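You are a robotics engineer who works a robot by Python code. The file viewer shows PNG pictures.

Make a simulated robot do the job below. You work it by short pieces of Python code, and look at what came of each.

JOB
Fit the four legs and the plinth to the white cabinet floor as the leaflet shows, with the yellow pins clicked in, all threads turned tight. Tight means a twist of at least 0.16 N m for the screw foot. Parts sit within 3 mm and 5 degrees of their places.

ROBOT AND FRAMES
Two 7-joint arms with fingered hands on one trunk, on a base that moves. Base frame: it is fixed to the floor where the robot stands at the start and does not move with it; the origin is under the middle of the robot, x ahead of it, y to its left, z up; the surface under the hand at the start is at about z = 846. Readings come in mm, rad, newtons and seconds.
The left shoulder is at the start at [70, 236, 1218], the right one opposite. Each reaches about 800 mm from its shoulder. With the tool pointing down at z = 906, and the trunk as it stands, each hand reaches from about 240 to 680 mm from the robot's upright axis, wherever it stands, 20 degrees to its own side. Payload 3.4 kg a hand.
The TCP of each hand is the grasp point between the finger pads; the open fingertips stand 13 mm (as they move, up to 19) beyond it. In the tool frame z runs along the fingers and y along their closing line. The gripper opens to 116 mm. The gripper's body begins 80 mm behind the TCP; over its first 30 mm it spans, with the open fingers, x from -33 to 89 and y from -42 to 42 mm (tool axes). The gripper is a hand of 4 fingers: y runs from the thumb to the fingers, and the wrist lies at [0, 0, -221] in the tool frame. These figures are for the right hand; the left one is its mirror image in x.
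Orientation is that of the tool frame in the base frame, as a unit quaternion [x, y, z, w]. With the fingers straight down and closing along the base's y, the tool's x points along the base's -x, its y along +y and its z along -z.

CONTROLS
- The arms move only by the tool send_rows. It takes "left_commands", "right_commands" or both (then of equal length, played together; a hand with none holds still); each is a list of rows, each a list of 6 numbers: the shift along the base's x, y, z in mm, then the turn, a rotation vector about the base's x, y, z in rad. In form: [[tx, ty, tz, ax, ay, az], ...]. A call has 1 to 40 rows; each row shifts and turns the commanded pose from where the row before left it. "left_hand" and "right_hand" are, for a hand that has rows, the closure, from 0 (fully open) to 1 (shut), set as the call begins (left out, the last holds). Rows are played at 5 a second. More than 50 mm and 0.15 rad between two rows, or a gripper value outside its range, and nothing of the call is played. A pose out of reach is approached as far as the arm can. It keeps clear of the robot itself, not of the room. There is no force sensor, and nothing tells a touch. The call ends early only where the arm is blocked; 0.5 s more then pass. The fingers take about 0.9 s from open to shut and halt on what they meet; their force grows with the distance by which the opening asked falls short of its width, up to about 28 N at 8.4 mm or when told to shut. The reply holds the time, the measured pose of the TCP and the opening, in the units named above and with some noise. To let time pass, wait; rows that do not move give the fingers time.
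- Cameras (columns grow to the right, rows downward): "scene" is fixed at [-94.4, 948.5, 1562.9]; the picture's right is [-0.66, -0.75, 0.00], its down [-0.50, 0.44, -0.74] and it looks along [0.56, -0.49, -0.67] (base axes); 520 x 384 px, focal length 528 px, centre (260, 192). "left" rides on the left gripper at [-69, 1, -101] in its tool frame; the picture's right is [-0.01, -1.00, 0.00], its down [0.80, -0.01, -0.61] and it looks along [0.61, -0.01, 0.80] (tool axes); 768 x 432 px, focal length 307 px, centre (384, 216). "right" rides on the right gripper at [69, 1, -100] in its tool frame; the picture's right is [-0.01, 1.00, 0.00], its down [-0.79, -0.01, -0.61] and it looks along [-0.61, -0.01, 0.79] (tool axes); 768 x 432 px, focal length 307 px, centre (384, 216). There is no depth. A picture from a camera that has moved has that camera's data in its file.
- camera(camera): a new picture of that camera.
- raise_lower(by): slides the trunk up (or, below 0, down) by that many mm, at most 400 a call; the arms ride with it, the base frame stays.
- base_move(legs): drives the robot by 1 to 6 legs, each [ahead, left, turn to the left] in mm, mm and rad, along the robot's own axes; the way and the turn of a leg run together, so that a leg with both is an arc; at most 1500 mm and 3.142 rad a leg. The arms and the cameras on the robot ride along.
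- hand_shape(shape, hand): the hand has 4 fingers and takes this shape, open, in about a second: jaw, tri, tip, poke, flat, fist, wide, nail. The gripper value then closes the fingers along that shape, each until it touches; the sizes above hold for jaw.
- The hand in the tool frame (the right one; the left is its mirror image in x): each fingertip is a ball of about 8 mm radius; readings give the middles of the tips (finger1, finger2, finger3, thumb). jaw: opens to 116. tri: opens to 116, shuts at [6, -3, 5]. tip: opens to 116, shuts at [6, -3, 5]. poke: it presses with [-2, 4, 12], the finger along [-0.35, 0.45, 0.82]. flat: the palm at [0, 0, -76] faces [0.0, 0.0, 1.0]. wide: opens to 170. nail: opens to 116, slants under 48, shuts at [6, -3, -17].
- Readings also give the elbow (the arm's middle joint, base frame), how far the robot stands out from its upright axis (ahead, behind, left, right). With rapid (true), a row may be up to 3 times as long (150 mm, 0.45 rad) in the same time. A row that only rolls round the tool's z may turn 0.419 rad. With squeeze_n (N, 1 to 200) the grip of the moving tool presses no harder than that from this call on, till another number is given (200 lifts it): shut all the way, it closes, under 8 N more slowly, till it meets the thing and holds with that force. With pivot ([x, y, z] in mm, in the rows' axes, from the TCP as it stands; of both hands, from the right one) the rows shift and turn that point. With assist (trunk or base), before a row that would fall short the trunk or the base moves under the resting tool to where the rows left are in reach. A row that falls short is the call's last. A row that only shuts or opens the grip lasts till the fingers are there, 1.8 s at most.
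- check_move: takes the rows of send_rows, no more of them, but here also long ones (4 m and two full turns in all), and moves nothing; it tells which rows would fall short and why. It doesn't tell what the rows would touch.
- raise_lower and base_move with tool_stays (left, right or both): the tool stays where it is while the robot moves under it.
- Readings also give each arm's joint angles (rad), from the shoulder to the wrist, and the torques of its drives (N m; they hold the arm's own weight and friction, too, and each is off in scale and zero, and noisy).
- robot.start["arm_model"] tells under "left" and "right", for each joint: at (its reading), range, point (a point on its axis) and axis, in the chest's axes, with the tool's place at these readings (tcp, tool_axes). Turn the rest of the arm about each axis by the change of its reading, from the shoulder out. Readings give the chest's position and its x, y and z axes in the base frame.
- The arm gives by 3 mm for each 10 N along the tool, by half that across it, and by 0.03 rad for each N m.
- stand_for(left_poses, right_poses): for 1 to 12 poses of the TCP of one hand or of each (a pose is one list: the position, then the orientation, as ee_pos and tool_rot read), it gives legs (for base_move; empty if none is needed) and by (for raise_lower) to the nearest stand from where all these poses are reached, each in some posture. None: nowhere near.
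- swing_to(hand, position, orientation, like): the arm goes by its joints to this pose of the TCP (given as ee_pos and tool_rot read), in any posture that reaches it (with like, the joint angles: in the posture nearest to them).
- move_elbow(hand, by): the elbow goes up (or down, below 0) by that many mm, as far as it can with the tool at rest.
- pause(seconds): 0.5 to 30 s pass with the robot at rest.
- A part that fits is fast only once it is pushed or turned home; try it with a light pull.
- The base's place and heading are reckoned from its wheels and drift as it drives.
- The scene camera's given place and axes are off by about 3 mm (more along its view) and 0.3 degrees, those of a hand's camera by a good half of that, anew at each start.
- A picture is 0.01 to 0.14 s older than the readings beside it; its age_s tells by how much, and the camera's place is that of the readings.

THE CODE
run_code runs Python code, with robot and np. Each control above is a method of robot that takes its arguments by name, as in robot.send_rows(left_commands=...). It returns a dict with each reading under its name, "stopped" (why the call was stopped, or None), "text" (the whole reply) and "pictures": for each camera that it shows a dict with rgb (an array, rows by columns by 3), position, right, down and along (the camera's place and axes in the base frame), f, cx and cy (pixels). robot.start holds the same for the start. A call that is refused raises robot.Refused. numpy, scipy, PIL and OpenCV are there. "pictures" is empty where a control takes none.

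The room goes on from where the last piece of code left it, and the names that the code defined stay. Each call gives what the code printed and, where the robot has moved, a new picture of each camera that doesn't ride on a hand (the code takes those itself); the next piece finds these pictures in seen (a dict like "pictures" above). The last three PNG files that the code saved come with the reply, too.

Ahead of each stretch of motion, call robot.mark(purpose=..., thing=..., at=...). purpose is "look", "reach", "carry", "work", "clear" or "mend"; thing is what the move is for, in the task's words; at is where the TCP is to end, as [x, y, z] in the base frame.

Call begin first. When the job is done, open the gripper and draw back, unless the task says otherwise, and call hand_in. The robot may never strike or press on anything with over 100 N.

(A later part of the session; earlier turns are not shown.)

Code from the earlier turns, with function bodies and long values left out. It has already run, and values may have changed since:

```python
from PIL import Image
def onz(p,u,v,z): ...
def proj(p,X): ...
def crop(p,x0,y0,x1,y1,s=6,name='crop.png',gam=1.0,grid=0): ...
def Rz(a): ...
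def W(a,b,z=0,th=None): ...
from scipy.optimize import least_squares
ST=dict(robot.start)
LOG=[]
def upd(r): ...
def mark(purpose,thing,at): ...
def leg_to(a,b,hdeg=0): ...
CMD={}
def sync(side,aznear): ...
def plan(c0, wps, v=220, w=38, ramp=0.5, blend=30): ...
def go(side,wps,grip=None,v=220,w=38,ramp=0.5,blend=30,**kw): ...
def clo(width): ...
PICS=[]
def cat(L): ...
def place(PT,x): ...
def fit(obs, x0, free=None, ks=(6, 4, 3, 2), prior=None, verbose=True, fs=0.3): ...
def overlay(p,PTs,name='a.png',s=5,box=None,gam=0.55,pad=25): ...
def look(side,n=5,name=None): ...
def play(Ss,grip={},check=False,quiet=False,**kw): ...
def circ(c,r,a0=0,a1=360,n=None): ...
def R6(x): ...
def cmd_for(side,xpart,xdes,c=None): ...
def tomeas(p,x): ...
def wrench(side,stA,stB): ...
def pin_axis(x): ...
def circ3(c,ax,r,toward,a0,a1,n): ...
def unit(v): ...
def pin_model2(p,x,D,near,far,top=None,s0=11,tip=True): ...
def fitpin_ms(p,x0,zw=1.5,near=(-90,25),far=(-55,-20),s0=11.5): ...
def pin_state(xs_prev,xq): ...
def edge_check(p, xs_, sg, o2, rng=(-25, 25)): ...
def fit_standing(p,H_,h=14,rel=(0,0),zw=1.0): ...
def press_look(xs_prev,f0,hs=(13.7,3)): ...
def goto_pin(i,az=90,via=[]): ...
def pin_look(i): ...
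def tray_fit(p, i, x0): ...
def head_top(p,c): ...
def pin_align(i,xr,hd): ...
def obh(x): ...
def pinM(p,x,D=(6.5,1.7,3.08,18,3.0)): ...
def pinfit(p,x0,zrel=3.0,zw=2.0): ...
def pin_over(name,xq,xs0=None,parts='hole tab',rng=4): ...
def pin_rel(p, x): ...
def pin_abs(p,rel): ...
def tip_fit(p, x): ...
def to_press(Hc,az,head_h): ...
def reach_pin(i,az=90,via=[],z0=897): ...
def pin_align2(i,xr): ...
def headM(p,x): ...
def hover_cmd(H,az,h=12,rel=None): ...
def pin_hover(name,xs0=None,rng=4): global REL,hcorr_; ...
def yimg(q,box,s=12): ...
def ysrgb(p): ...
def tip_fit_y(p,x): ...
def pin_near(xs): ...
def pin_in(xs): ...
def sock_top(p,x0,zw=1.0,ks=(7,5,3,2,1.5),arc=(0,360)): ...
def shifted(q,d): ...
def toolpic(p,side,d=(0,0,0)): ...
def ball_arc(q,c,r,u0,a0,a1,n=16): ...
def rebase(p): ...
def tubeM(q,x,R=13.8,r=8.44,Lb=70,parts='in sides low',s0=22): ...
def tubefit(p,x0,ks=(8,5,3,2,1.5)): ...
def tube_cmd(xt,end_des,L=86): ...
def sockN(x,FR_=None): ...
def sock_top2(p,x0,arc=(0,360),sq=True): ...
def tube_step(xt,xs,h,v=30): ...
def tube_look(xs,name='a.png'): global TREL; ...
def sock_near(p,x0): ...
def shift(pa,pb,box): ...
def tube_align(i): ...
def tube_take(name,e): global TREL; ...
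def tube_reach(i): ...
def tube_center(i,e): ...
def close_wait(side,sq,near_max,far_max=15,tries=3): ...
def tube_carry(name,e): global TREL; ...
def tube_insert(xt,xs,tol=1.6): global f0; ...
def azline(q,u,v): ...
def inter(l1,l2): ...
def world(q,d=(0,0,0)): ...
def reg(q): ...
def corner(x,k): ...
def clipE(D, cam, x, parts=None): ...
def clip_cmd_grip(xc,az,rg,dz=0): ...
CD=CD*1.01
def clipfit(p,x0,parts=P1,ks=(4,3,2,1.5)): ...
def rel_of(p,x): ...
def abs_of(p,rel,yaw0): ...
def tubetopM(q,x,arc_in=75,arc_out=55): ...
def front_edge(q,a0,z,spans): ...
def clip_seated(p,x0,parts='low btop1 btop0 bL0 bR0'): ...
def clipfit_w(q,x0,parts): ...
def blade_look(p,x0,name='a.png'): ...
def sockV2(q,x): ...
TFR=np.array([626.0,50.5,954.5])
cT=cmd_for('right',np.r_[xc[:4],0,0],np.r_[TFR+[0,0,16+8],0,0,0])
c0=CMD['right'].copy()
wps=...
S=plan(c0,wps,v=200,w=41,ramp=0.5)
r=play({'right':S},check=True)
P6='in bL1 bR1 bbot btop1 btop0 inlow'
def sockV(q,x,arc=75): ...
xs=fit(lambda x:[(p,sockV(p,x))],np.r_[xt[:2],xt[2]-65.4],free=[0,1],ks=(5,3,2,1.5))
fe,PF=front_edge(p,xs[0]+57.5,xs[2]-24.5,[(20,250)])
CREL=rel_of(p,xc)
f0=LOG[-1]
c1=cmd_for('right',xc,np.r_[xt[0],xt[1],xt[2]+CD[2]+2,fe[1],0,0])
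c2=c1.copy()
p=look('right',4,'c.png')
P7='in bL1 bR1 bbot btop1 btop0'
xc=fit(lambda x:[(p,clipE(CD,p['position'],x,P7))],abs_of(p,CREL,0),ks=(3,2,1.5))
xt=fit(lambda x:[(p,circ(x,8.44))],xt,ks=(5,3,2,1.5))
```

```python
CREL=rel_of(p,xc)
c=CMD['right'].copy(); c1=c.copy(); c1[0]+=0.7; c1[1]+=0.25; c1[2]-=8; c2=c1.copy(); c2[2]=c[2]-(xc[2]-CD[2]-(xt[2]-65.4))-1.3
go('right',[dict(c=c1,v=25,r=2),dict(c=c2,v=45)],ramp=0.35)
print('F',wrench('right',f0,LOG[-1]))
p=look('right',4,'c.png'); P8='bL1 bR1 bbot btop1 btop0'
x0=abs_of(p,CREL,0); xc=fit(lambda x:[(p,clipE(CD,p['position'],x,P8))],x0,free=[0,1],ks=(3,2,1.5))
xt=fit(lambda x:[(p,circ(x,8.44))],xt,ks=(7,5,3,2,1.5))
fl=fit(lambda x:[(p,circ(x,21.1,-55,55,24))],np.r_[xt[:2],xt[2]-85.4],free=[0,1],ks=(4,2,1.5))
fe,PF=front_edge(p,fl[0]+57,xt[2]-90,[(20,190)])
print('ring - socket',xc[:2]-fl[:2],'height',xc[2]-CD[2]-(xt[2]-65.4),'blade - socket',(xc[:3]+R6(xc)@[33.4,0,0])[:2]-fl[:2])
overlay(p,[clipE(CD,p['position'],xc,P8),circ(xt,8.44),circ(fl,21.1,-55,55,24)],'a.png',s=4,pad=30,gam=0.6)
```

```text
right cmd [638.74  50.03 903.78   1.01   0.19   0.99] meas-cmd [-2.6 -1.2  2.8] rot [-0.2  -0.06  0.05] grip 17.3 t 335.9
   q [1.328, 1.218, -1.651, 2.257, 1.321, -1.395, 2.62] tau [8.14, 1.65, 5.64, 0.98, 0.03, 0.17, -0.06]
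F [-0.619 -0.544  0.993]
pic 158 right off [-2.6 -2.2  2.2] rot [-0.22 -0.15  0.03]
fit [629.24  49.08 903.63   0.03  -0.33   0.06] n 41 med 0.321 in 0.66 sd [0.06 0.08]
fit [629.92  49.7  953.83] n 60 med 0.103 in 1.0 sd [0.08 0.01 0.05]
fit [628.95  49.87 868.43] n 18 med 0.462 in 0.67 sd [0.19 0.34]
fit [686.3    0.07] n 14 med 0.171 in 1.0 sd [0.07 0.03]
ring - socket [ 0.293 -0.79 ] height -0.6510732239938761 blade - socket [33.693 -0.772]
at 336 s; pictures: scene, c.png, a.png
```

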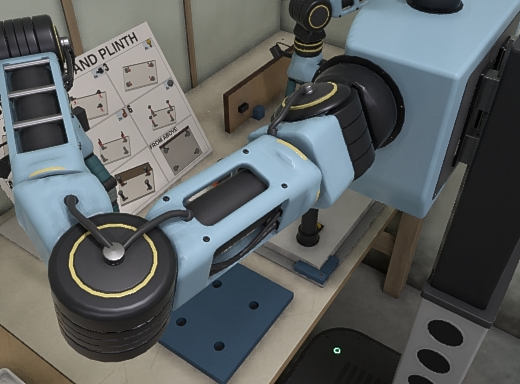

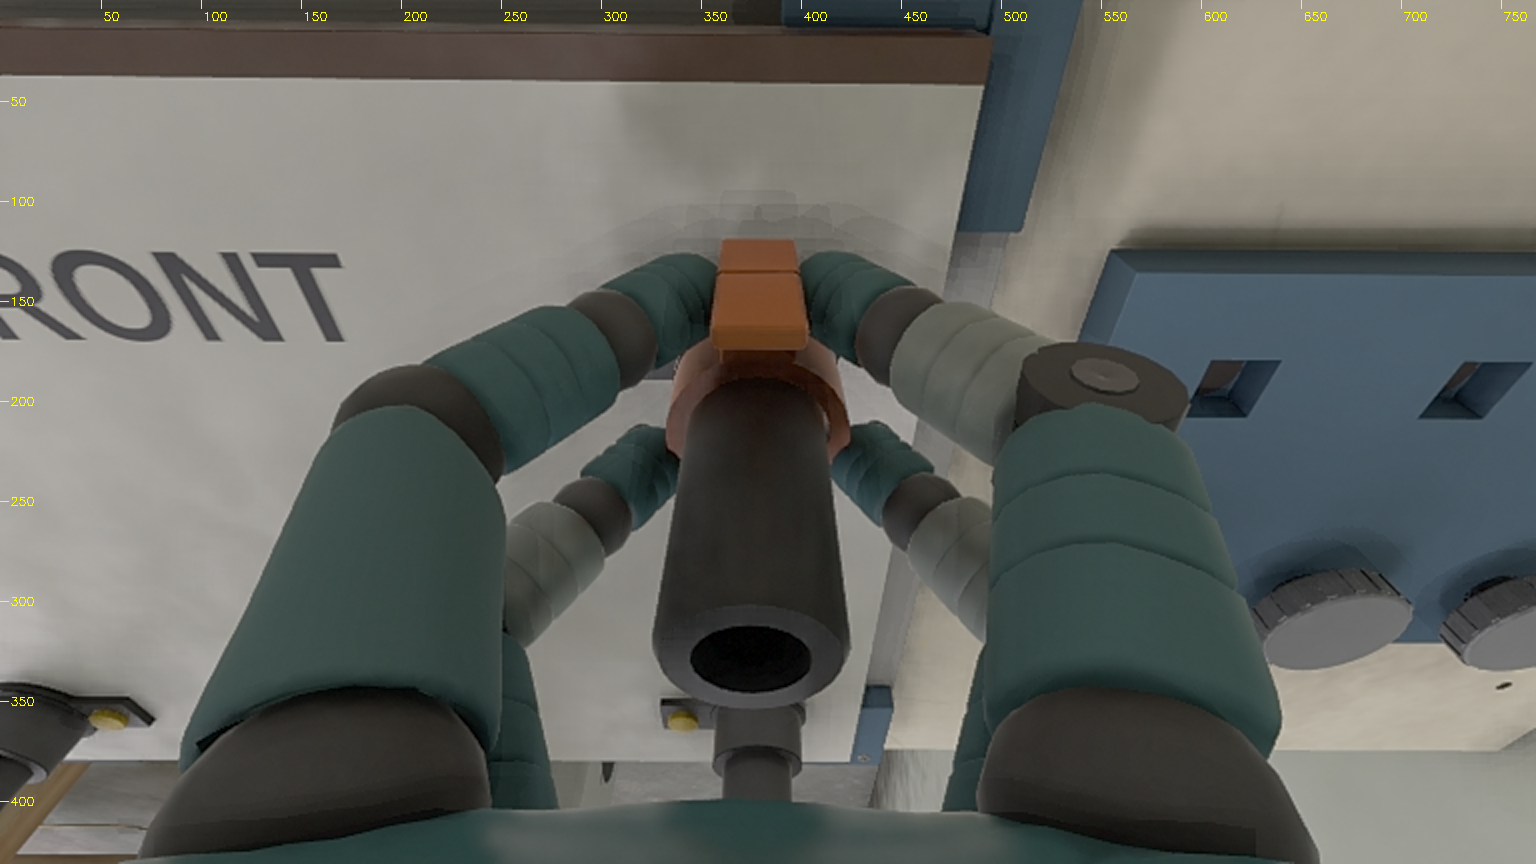

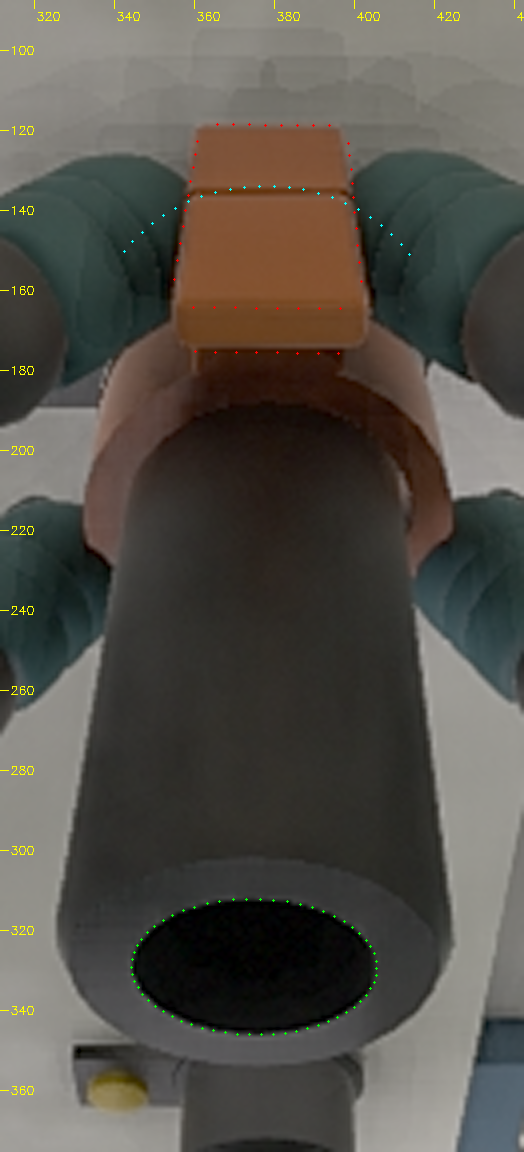

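```python
c=CMD['right'].copy(); c[1]+=0.45; c[0]+=0.3; c[2]-=0.6
go('right',[c],v=6,ramp=0.2,quiet=True)
mark('clear','orange clip',W(c[0],c[1],1000))
S=plan(c,[dict(c=[c[0],c[1],1000,*c[3:]])],v=130,ramp=0.4); S=np.r_[S[:1],S[:1],S]
play({'right':S},{'right':clo(48)},squeeze_n=10)
p=look('right',6,'c.png')
xt=fit(lambda x:[(p,circ(x,8.44))],np.r_[xt[:2],954.0],ks=(6,4,2,1.5))
fe,PF=front_edge(p,xt[0]+57,xt[2]-90,[(20,250)])
P9='bL1 bR1 bbot btop1 btop0'
f=lambda x:[(p,cat([clipE(CD,p['position'],x,P9),place(circ([0,0,0],CD[1],35,110,10),x),place(circ([0,0,0],CD[1],-110,-35,10),x)]))]
xc=fit(f,np.r_[xt[:2],xt[2]-65.4+CD[2],0],ks=(5,3,2,1.5))
print('blade - tube',(xc[:3]+Rz(np.radians(xc[3]))@[33.4,0,0])[:2]-xt[:2],'ring top below tube top',xt[2]-xc[2])
overlay(p,[f(xc)[0][1],circ(xt,8.44)],'a.png',s=9,pad=20,gam=0.6)
```

```text
right cmd [ 639.04   50.48 1000.      1.01    0.19    0.99] meas-cmd [-3.  -2.6  0.8] rot [-0.1  -0.19  0.05] grip 47.9 t 339.4
   q [1.555, 1.257, -1.536, 2.318, 1.592, -1.593, 2.618] tau [9.34, -0.22, 6.33, 0.38, 0.1, 0.14, -0.05]
pic 159 right off [-3.8 -2.   0.6] rot [-0.15 -0.19  0.01]
fit [629.6   50.02 954.33] n 60 med 0.059 in 1.0 sd [0.07 0.01 0.12]
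fit [686.23   0.06] n 14 med 0.098 in 1.0 sd [0.03 0.02]
fit [629.18  49.57 903.47  -0.5 ] n 64 med 0.133 in 0.89 sd [0.1  0.04 0.38 0.09]
blade - tube [32.987 -0.736] ring top below tube top 50.86665295779244
at 339 s; pictures: scene, c.png, a.png
```

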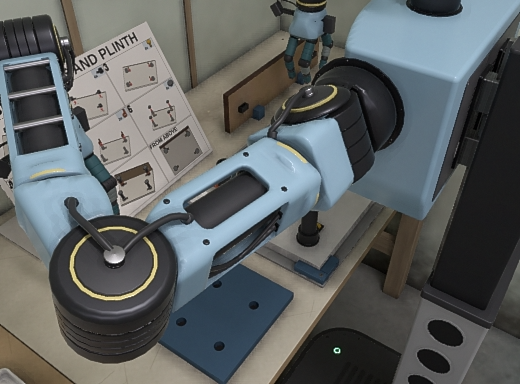

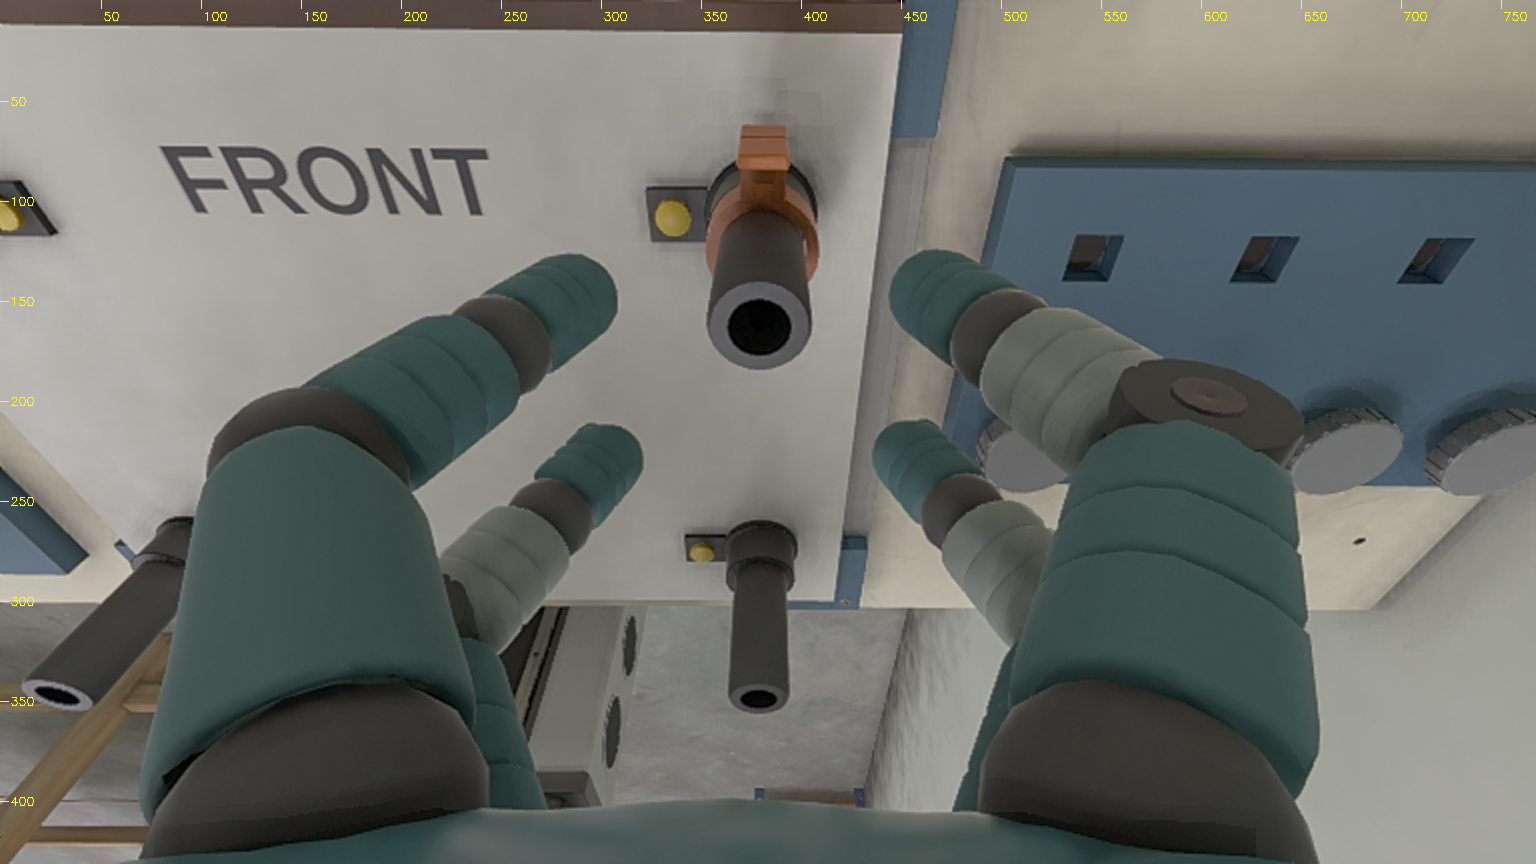

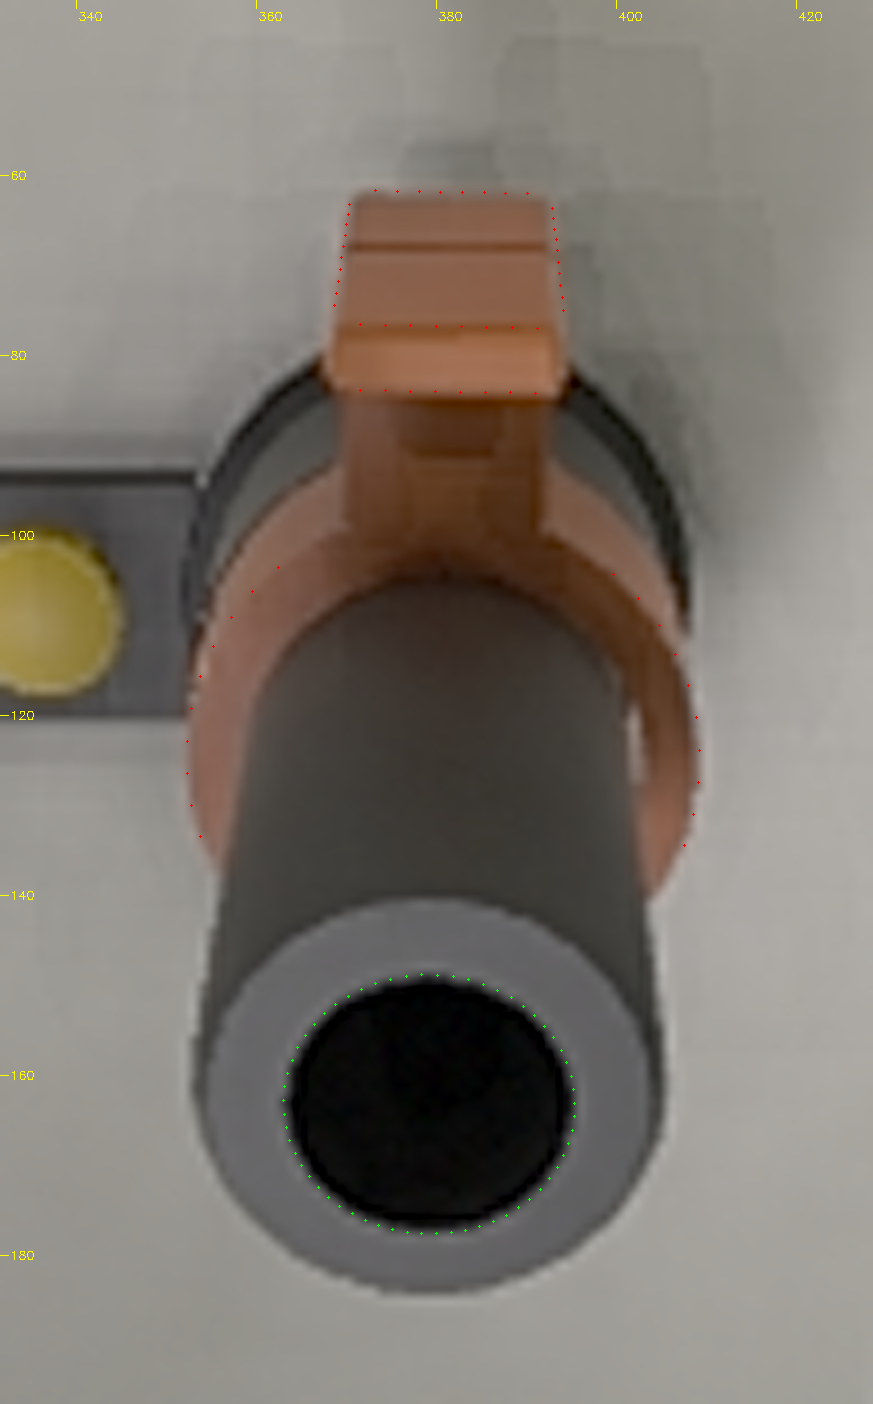

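```python
A,B=world(PICS[109]),world(PICS[110])
def discM(q,x,R,arc=(0,360)): return circ(x[:3],R,*arc)
c0=onz(B,181,92,873); print(c0)
x=fit(lambda x:[(q,circ(x[:3],x[3],110,330)) for q in (A,B)],np.r_[c0,23],ks=(8,6,4,2,1.5))
crop(PICS[110],115,25,260,160,s=8,name='a.png',gam=0.8,grid=10)
overlay(B,[circ(x[:3],x[3])],'b.png',s=7,pad=20,gam=0.8)
crop(PICS[158],615,270,768,345,s=8,name='c.png',gam=0.7,grid=10)
for u,v in ((668,312),(765,312)): print(onz(world(PICS[158]),u,v,x[2]))
```

```text
[513.065 -78.055 873.   ]
fit [512.38 -80.65 872.57  24.05] n 70 med 0.42 in 0.66 sd [0.95 0.43 1.58 0.26]
[ 515.404 -160.789  872.573]
[ 516.002 -230.737  872.573]
at 339 s; pictures: a.png, b.png, c.png
```

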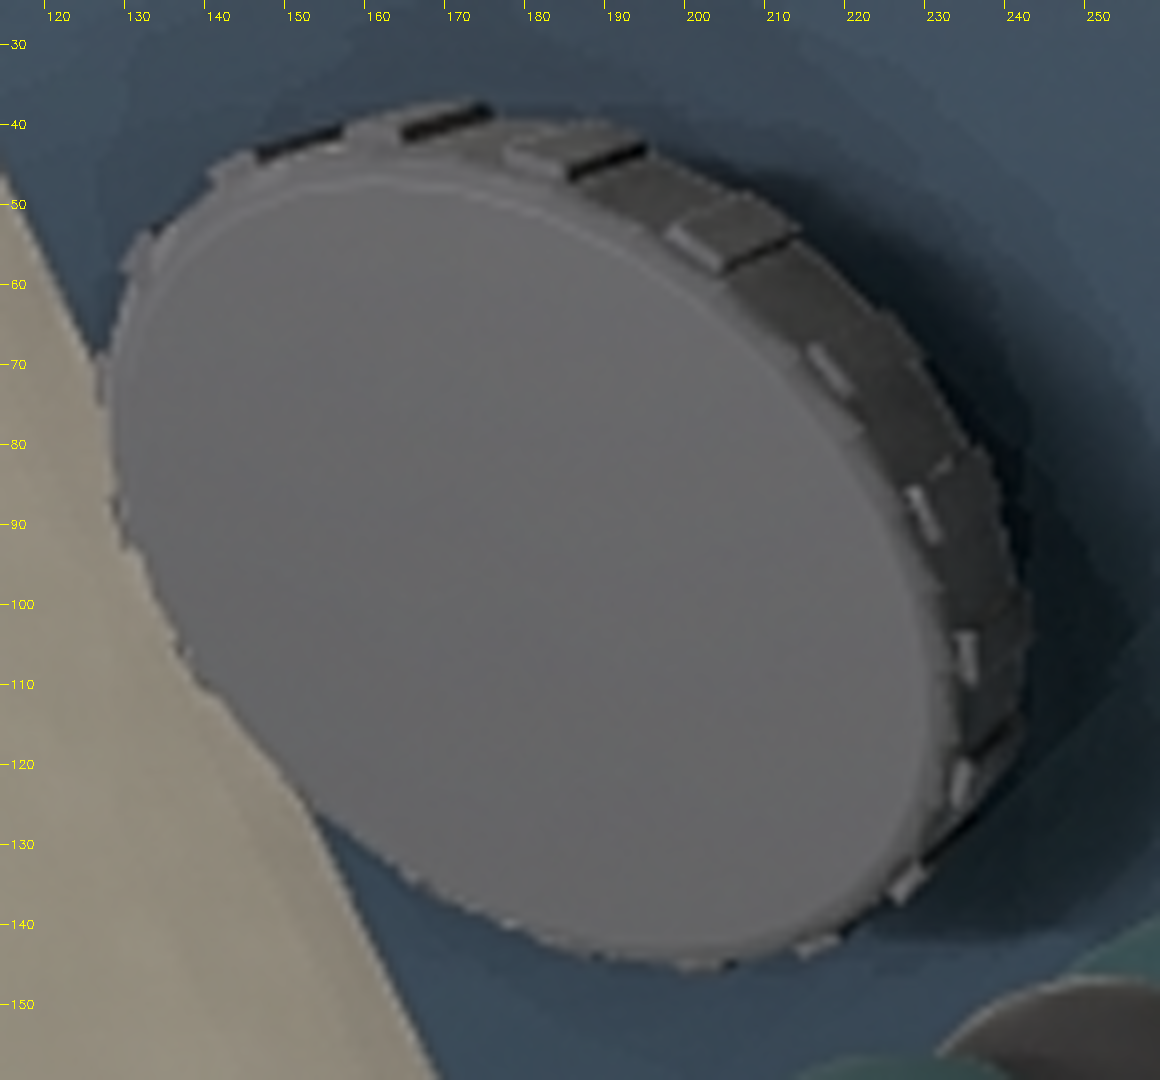

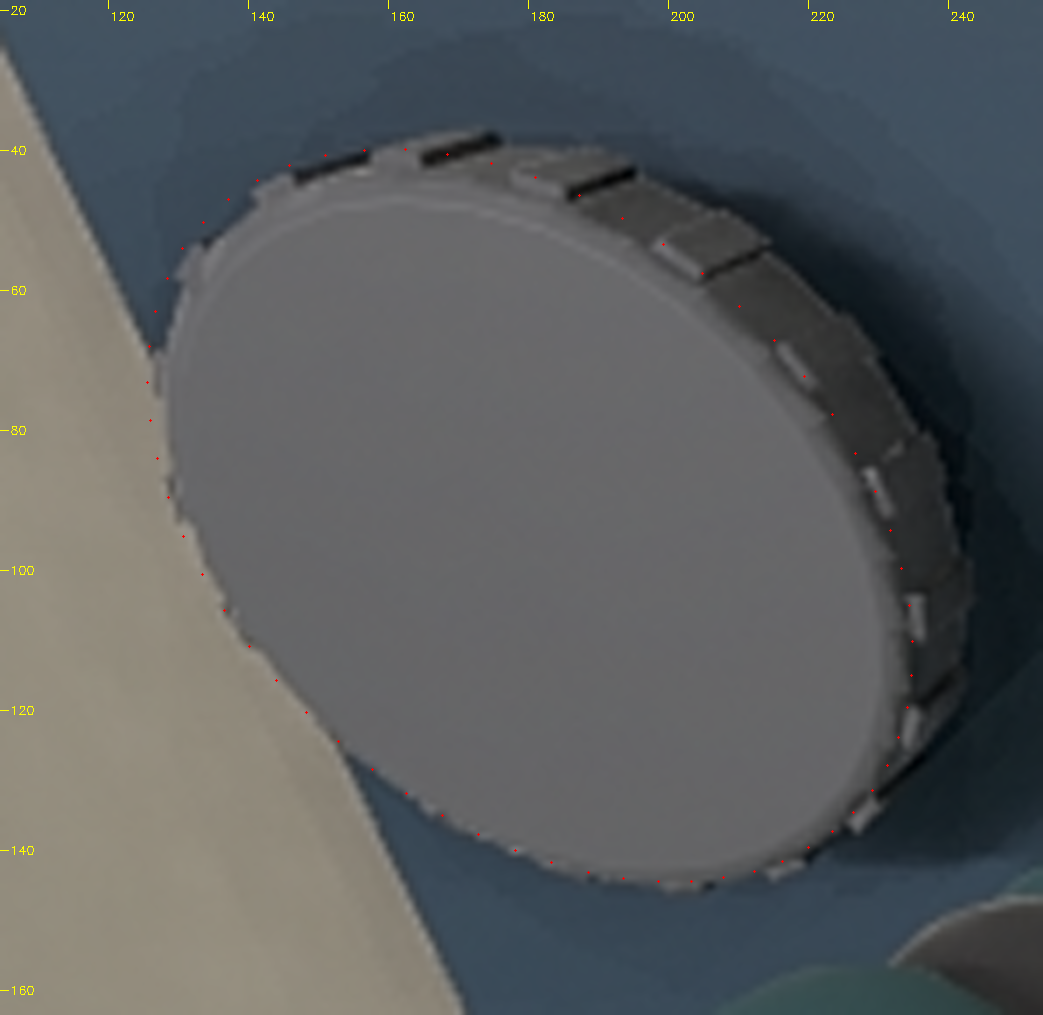

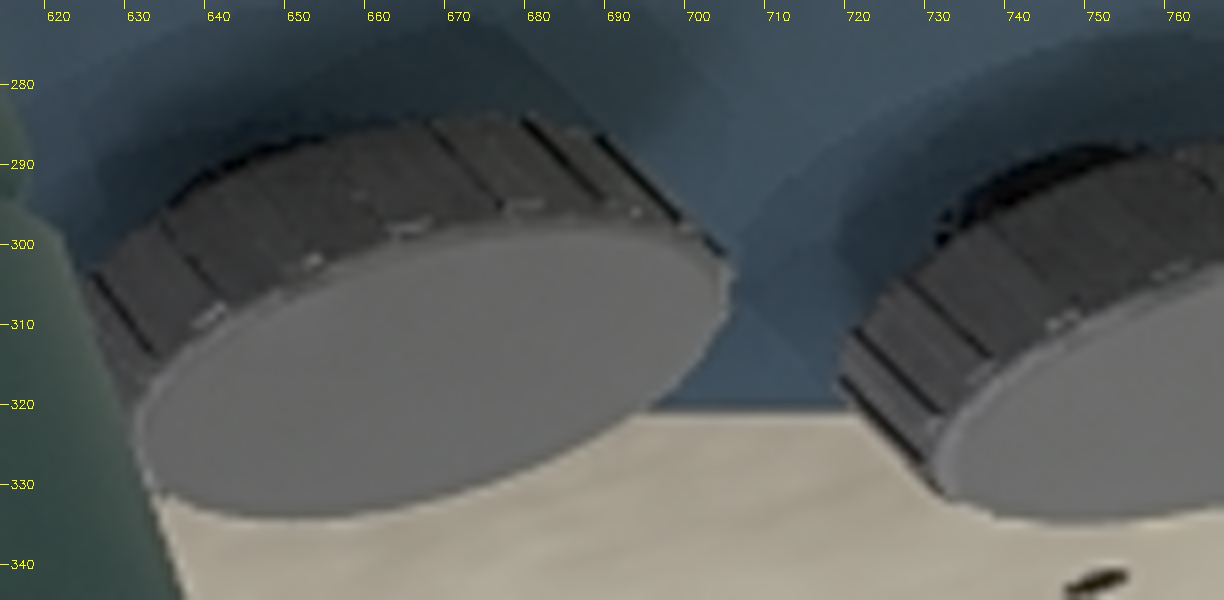

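```python
def regB(k):  # pictures of the present stand, put into the frame of the earlier stand by the front-right tube (625.4,48.4)
    q=PICS[k]; w=world(q); x=fit(lambda x:[(w,circ(x,8.44))],np.r_[626.5,48.5,955.5],ks=(7,5,3,2,1.5),verbose=False); print(k,x); return world(q,np.array([625.5,48.5,955.6])-x)
C,D_=regB(159),regB(158)
FT=[(A,0,(209,72)),(B,0,(181,95)),(B,3,(292,344)),(A,3,(292,321)),(C,2,(673,228)),(C,3,(747,229)),(D_,1,(668,316)),(D_,2,(768,316))]
for q,i,(u,v) in FT: print(i,np.round(onz(q,u,v,873),1))
def obF(x): return [(q,circ([x[0],x[1]-x[3]*i,x[2]],x[4])) for q,i,_ in FT]
s=least_squares(lambda x:np.concatenate([proj(q,[x[0],x[1]-x[3]*i,x[2]])-uv for q,i,uv in FT]),[514,-83,873,72],loss='soft_l1'); print(s.x,np.round(s.fun,1))
x=fit(obF,np.r_[s.x,22.5],ks=(4,3,2,1.5)); overlay(B,[obF(x)[1][1],obF(x)[2][1]],'a.png',s=3,pad=20); overlay(D_,[obF(x)[6][1],obF(x)[7][1]],'b.png',s=6,pad=20)
```

```text
159 [625.833  48.05  954.919]
158 [627.346  47.476 956.01 ]
0 [511.5 -79.  873. ]
0 [512.5 -79.4 873. ]
3 [ 523.5 -298.7  873. ]
3 [ 512.7 -310.7  873. ]
2 [ 513.5 -233.9  873. ]
3 [ 513.  -306.2  873. ]
1 [ 509.9 -161.3  873. ]
2 [ 510.5 -233.9  873. ]
[514.42  -78.571 875.751  75.026] [ 2.9  0.2  0.3 -0.1 -9.6  5.8 -0.2 -1.7 -2.8  1.1  1.2  0.7 -4.3 -0.4  0.7  0.1]
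fit [514.71 -80.11 876.94  74.55  23.04] n 405 med 0.393 in 0.7 sd [0.17 0.13 0.19 0.12 0.07]
at 339 s; pictures: a.png, b.png
```

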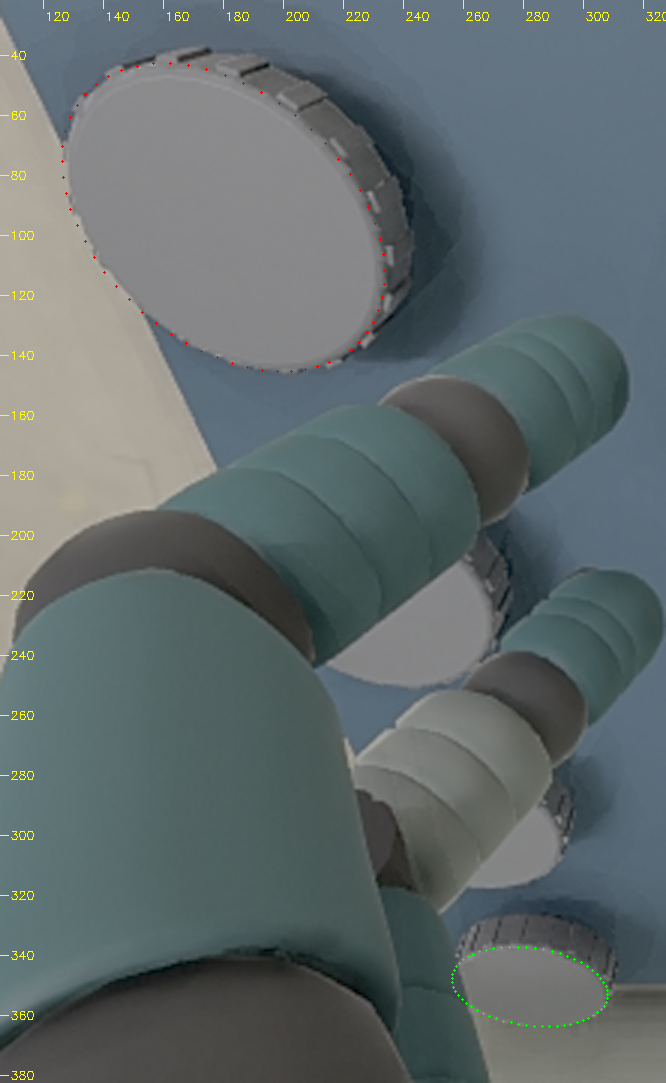

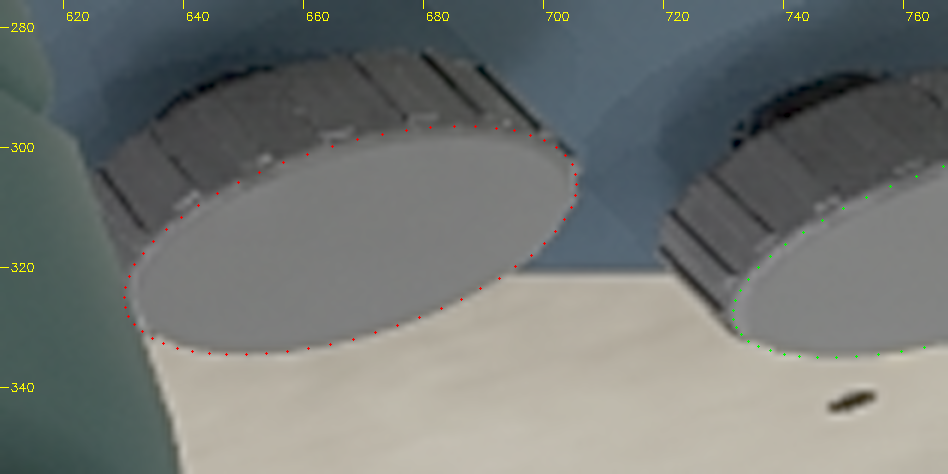

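```python
FEET=[np.array([514.7,-80.1-74.55*i,877.0]) for i in range(4)]
mark('reach','screw foot',W(*FEET[0]))
r=upd(robot.base_move(legs=[leg_to(105,280)])); print(r['stopped'],ST['robot x, y, heading'])
sync('left',90); sync('right',0); print(CMD)
p=look('right',4)
xt=fit(lambda x:[(p,circ(x,8.44))],np.r_[onz(p,*proj(p,[440.8,48.5,955.5]),955.5)],ks=(10,7,5,3,2,1.5)); print('BR tube',tomeas(p,xt)); overlay(p,[circ(xt,8.44)],'b.png',s=4,pad=60)
DO=tomeas(p,xt)-[440.6,48.5,955.6]; print(DO)
c0=CMD['right'].copy(); t=np.r_[FEET[0]+[DO[0]+1,DO[1]-1,28],90,0,0]
wps=[dict(c=[t[0],t[1]+10,985,75,0,0],r=45),dict(c=t,v=110)]
S=plan(c0,wps,v=200,w=42,ramp=0.45); r=play({'right':S},check=True); assert 'every row is in reach' in r['text']
if np.abs(DO).max()<8:
    play({'right':S},{'right':clo(54)},squeeze_n=12); p=look('right',4,'c.png')
```

```text
None [32.9, 294.3, 0.244]
{'left': array([ 474.135,  649.18 , 1070.8  ,   90.702,    0.18 ,    0.142]), 'right': array([ 459.408,   43.656, 1001.   ,    0.592,    0.12 ,    1.024])}
pic 160 right off [-1.2  0.5 -0.7] rot [ 0.02 -0.11  0.01]
fit [442.67  48.88 955.28] n 60 med 0.065 in 1.0 sd [0.08 0.01 0.14]
BR tube [441.485  49.341 954.536]
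[ 0.885  0.841 -1.064]
14 rows: every row is in reach
right fingertips at the last pose, as now bent (base frame): [[545.0, 74.0, 900.0], [555.0, 37.0, 899.0], [493.0, 21.0, 899.0], [483.0, 58.0, 900.0]]
right cmd [516.58 -80.26 905.    90.     0.     0.  ] meas-cmd [-0.8  2.3 -0.8] rot [ 0.07 -0.09  0.22] grip 53.6 t 345.2
   q [1.318, 1.374, -1.581, 1.944, 1.426, -1.346, 0.583] tau [7.91, 2.6, 6.36, 1.22, 0.14, 0.14, -0.11]
pic 161 right off [-1.7  2.  -0.8] rot [ 0.06 -0.07  0.16]
at 345 s; pictures: scene, b.png, c.png
```

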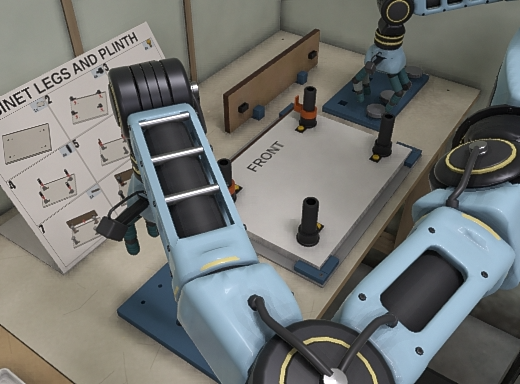

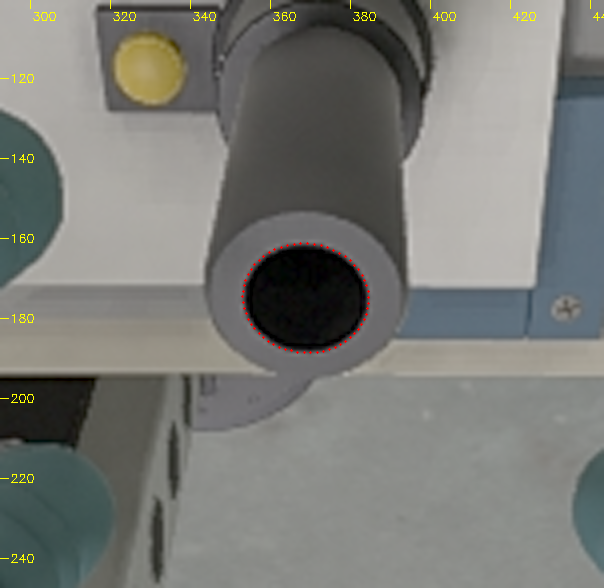

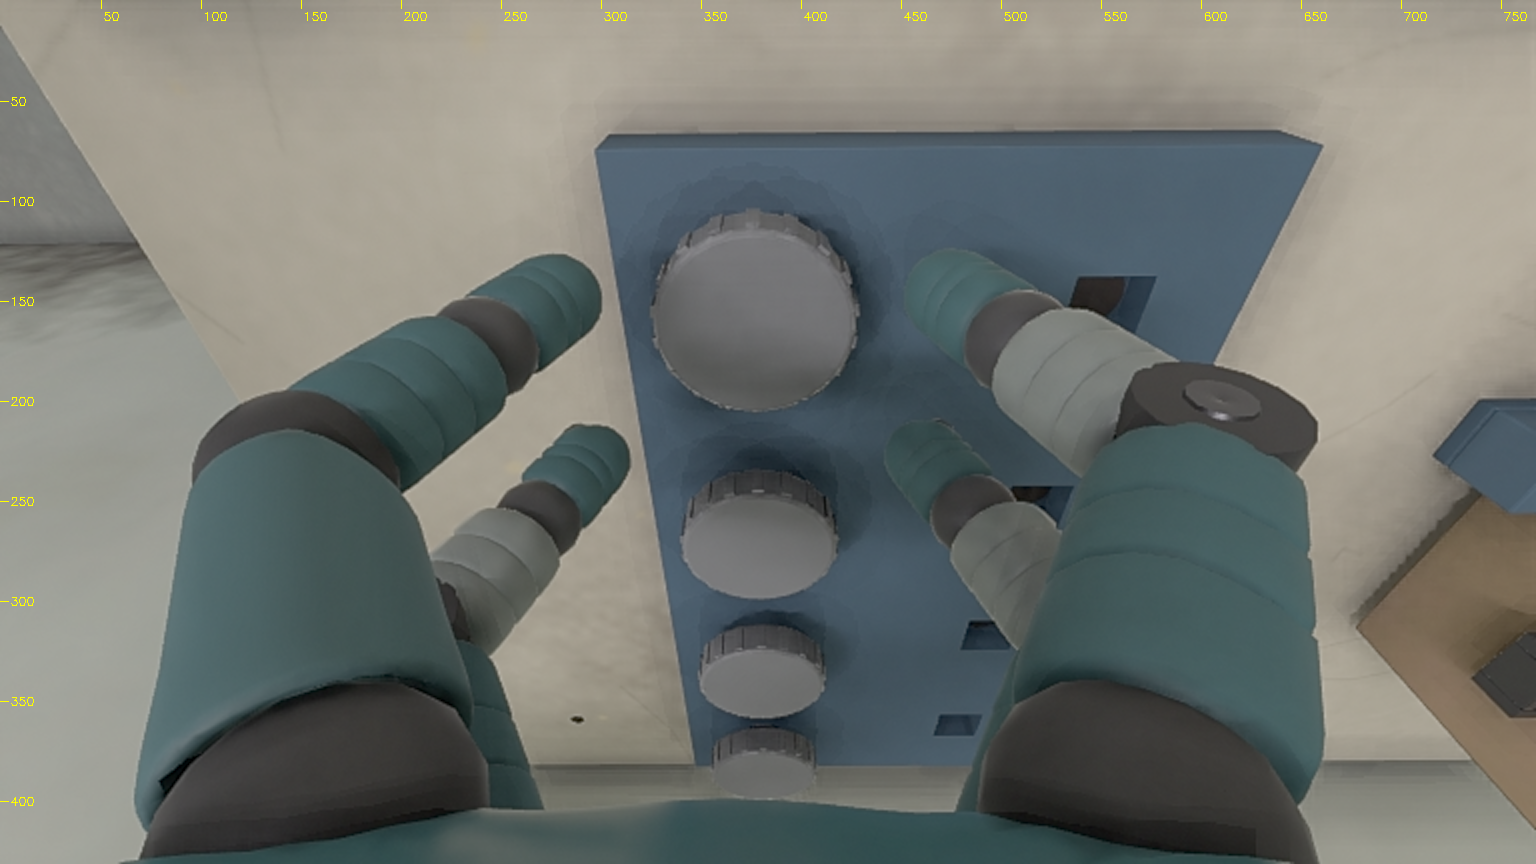

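```python
print(CMD, ST.keys())
print(len(PICS))
p=PICS[161]
crop(p,200,20,560,330,s=4,name='a.png',gam=0.6,grid=20)
import os; print([f for f in os.listdir('.') if f.endswith('png')])
```

```text
{'left': array([ 474.135,  649.18 , 1070.8  ,   90.702,    0.18 ,    0.142]), 'right': array([516.585, -80.259, 905.   ,  90.   ,   0.   ,   0.   ])} dict_keys(['stopped', 'text', 'clock', 'left_ee_pos', 'left_tool_rot', 'left_grip_width', 'left_shape', 'left_fingertips', 'left_joint angles', 'left_joint torques', 'left_elbow', 'right_ee_pos', 'right_tool_rot', 'right_grip_width', 'right_shape', 'right_fingertips', 'right_joint angles', 'right_joint torques', 'right_elbow', 'trunk travel left (down, up)', 'robot x, y, heading', 'stands out', 'chest position', 'chest axes', 'pictures', 'arm_model', "left joints allow a turn about the tool's z of", "right joints allow a turn about the tool's z of"])
162
['t112.png', 'a.png', 't130.png', 'c.png', 'scene.png', 'left.png', 'b.png', 'right.png', 't139.png']
at 345 s; pictures: a.png
```

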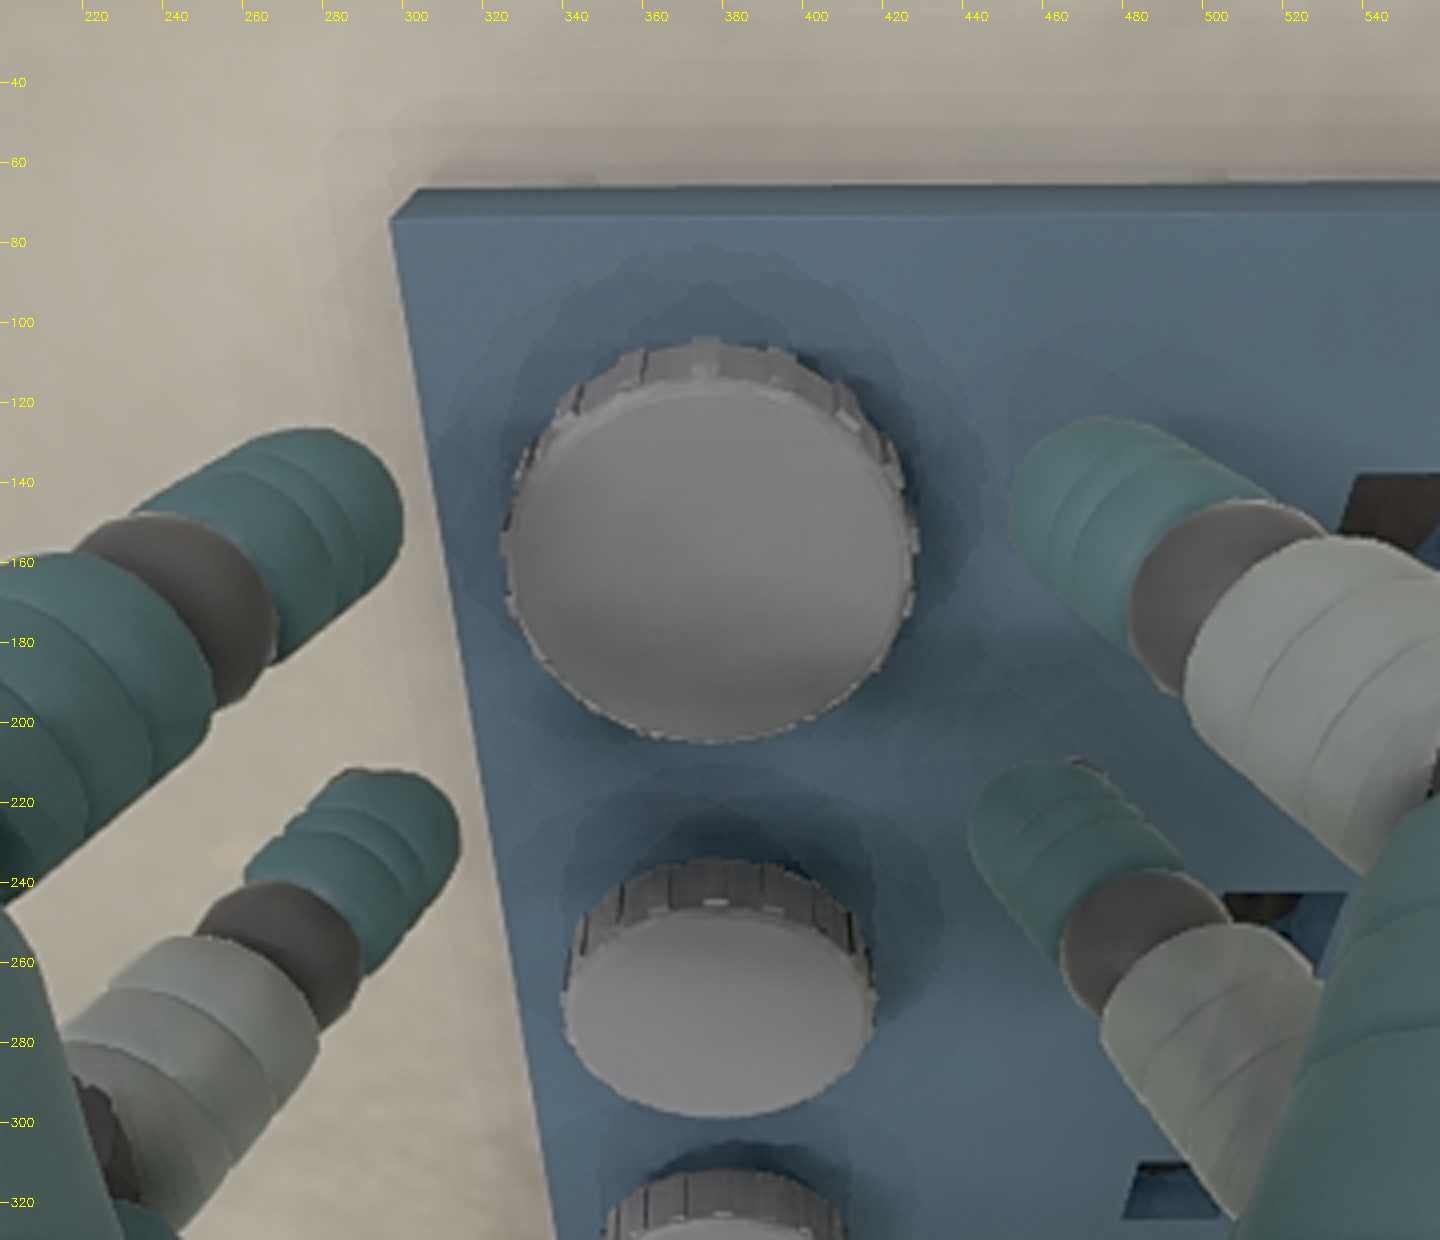

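```python
best=[]
LC=np.array([790,380,960.])
for i,q in enumerate(PICS if isinstance(PICS,list) else PICS.values()):
    try:
        v=LC-q['position']; w=v@q['along']
        if w>0:
            u=proj(q,LC); H,Wd=q['f32'].shape[:2]
            if 40<u[0]<Wd-40 and 20<u[1]<H-20: best.append((round(w/q['f']*100)/100,i,q.get('side'),np.round(u)))
    except Exception as e: pass
print(sorted(best,key=lambda t:t[0])[:15])
print(PICS[161].keys())
s=look('scene',5)
crop(s,0,0,520,384,s=3,name='b.png',gam=0.8)
```

```text
[(0.68, 149, 'right', array([416., 385.])), (0.74, 148, 'right', array([410., 354.])), (0.79, 152, 'right', array([408., 330.])), (1.12, 108, 'right', array([649., 234.])), (1.23, 113, 'left', array([622., 337.])), (1.23, 117, 'left', array([622., 336.])), (1.23, 119, 'left', array([622., 336.])), (1.23, 121, 'left', array([622., 336.])), (1.23, 122, 'left', array([622., 336.])), (1.23, 141, 'left', array([493., 336.])), (1.23, 151, 'left', array([492., 336.])), (1.24, 107, 'left', array([622., 337.])), (1.94, 40, 'scene', array([149., 134.])), (1.94, 42, 'scene', array([149., 134.])), (1.94, 47, 'scene', array([149., 134.]))]
dict_keys(['position', 'right', 'down', 'along', 'f', 'cx', 'cy', 'age_s', 'rgb', 'f32', 'r', 'side', 'cmd', 'meas', 'tips', 'id', 'raw', 'Rt', 'off'])
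at 345 s; pictures: b.png
```

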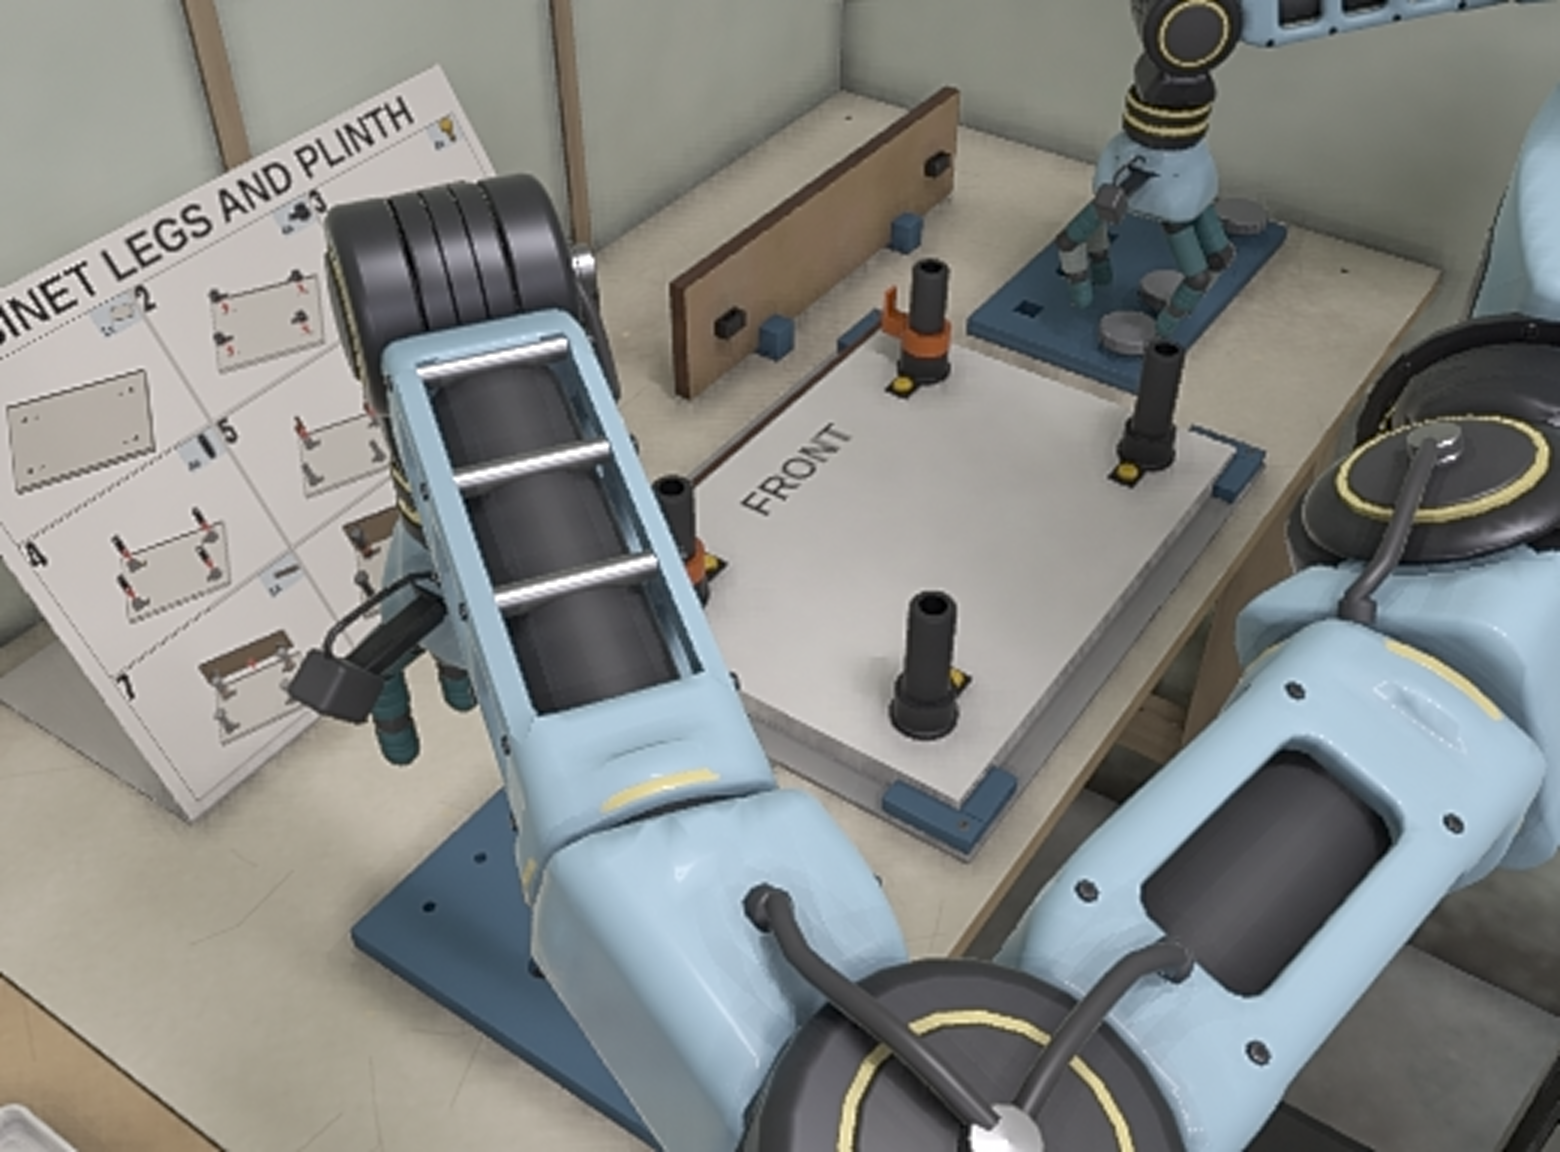

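```python
ims=[crop(PICS[i],0,0,768,432,s=1,name=None,gam=0.8) for i in (148,108,113,141)]
Image.fromarray(np.vstack([np.hstack(ims[:2]),np.hstack(ims[2:])])).save('b.png')
p=PICS[161]
def footM(q,x,R=22.5,a0=-100,a1=100):
    ax=pin_axis(np.r_[x,0,0]); c=np.array(x[:3]); v=q['position']-c
    return circ3(c,ax,R,-v,a0,a1,40)
x=np.r_[onz(p,377,160,877)]
print(x)
xf=fit(lambda x:[(p,footM(p,x,x[3]))] if False else [(p,circ(x[:3],x[3],0,360,60))],np.r_[x,22.5],free=[0,1,3],ks=(3,2,1.5))
overlay(p,[circ(xf[:3],xf[3],0,360,60)],'a.png',s=8)
```

```text
[516.315 -77.778 877.   ]
fit [516.26 -79.16 877.    23.77] n 53 med 0.208 in 0.79 sd [0.05 0.05 0.04]
at 345 s; pictures: b.png, a.png
```

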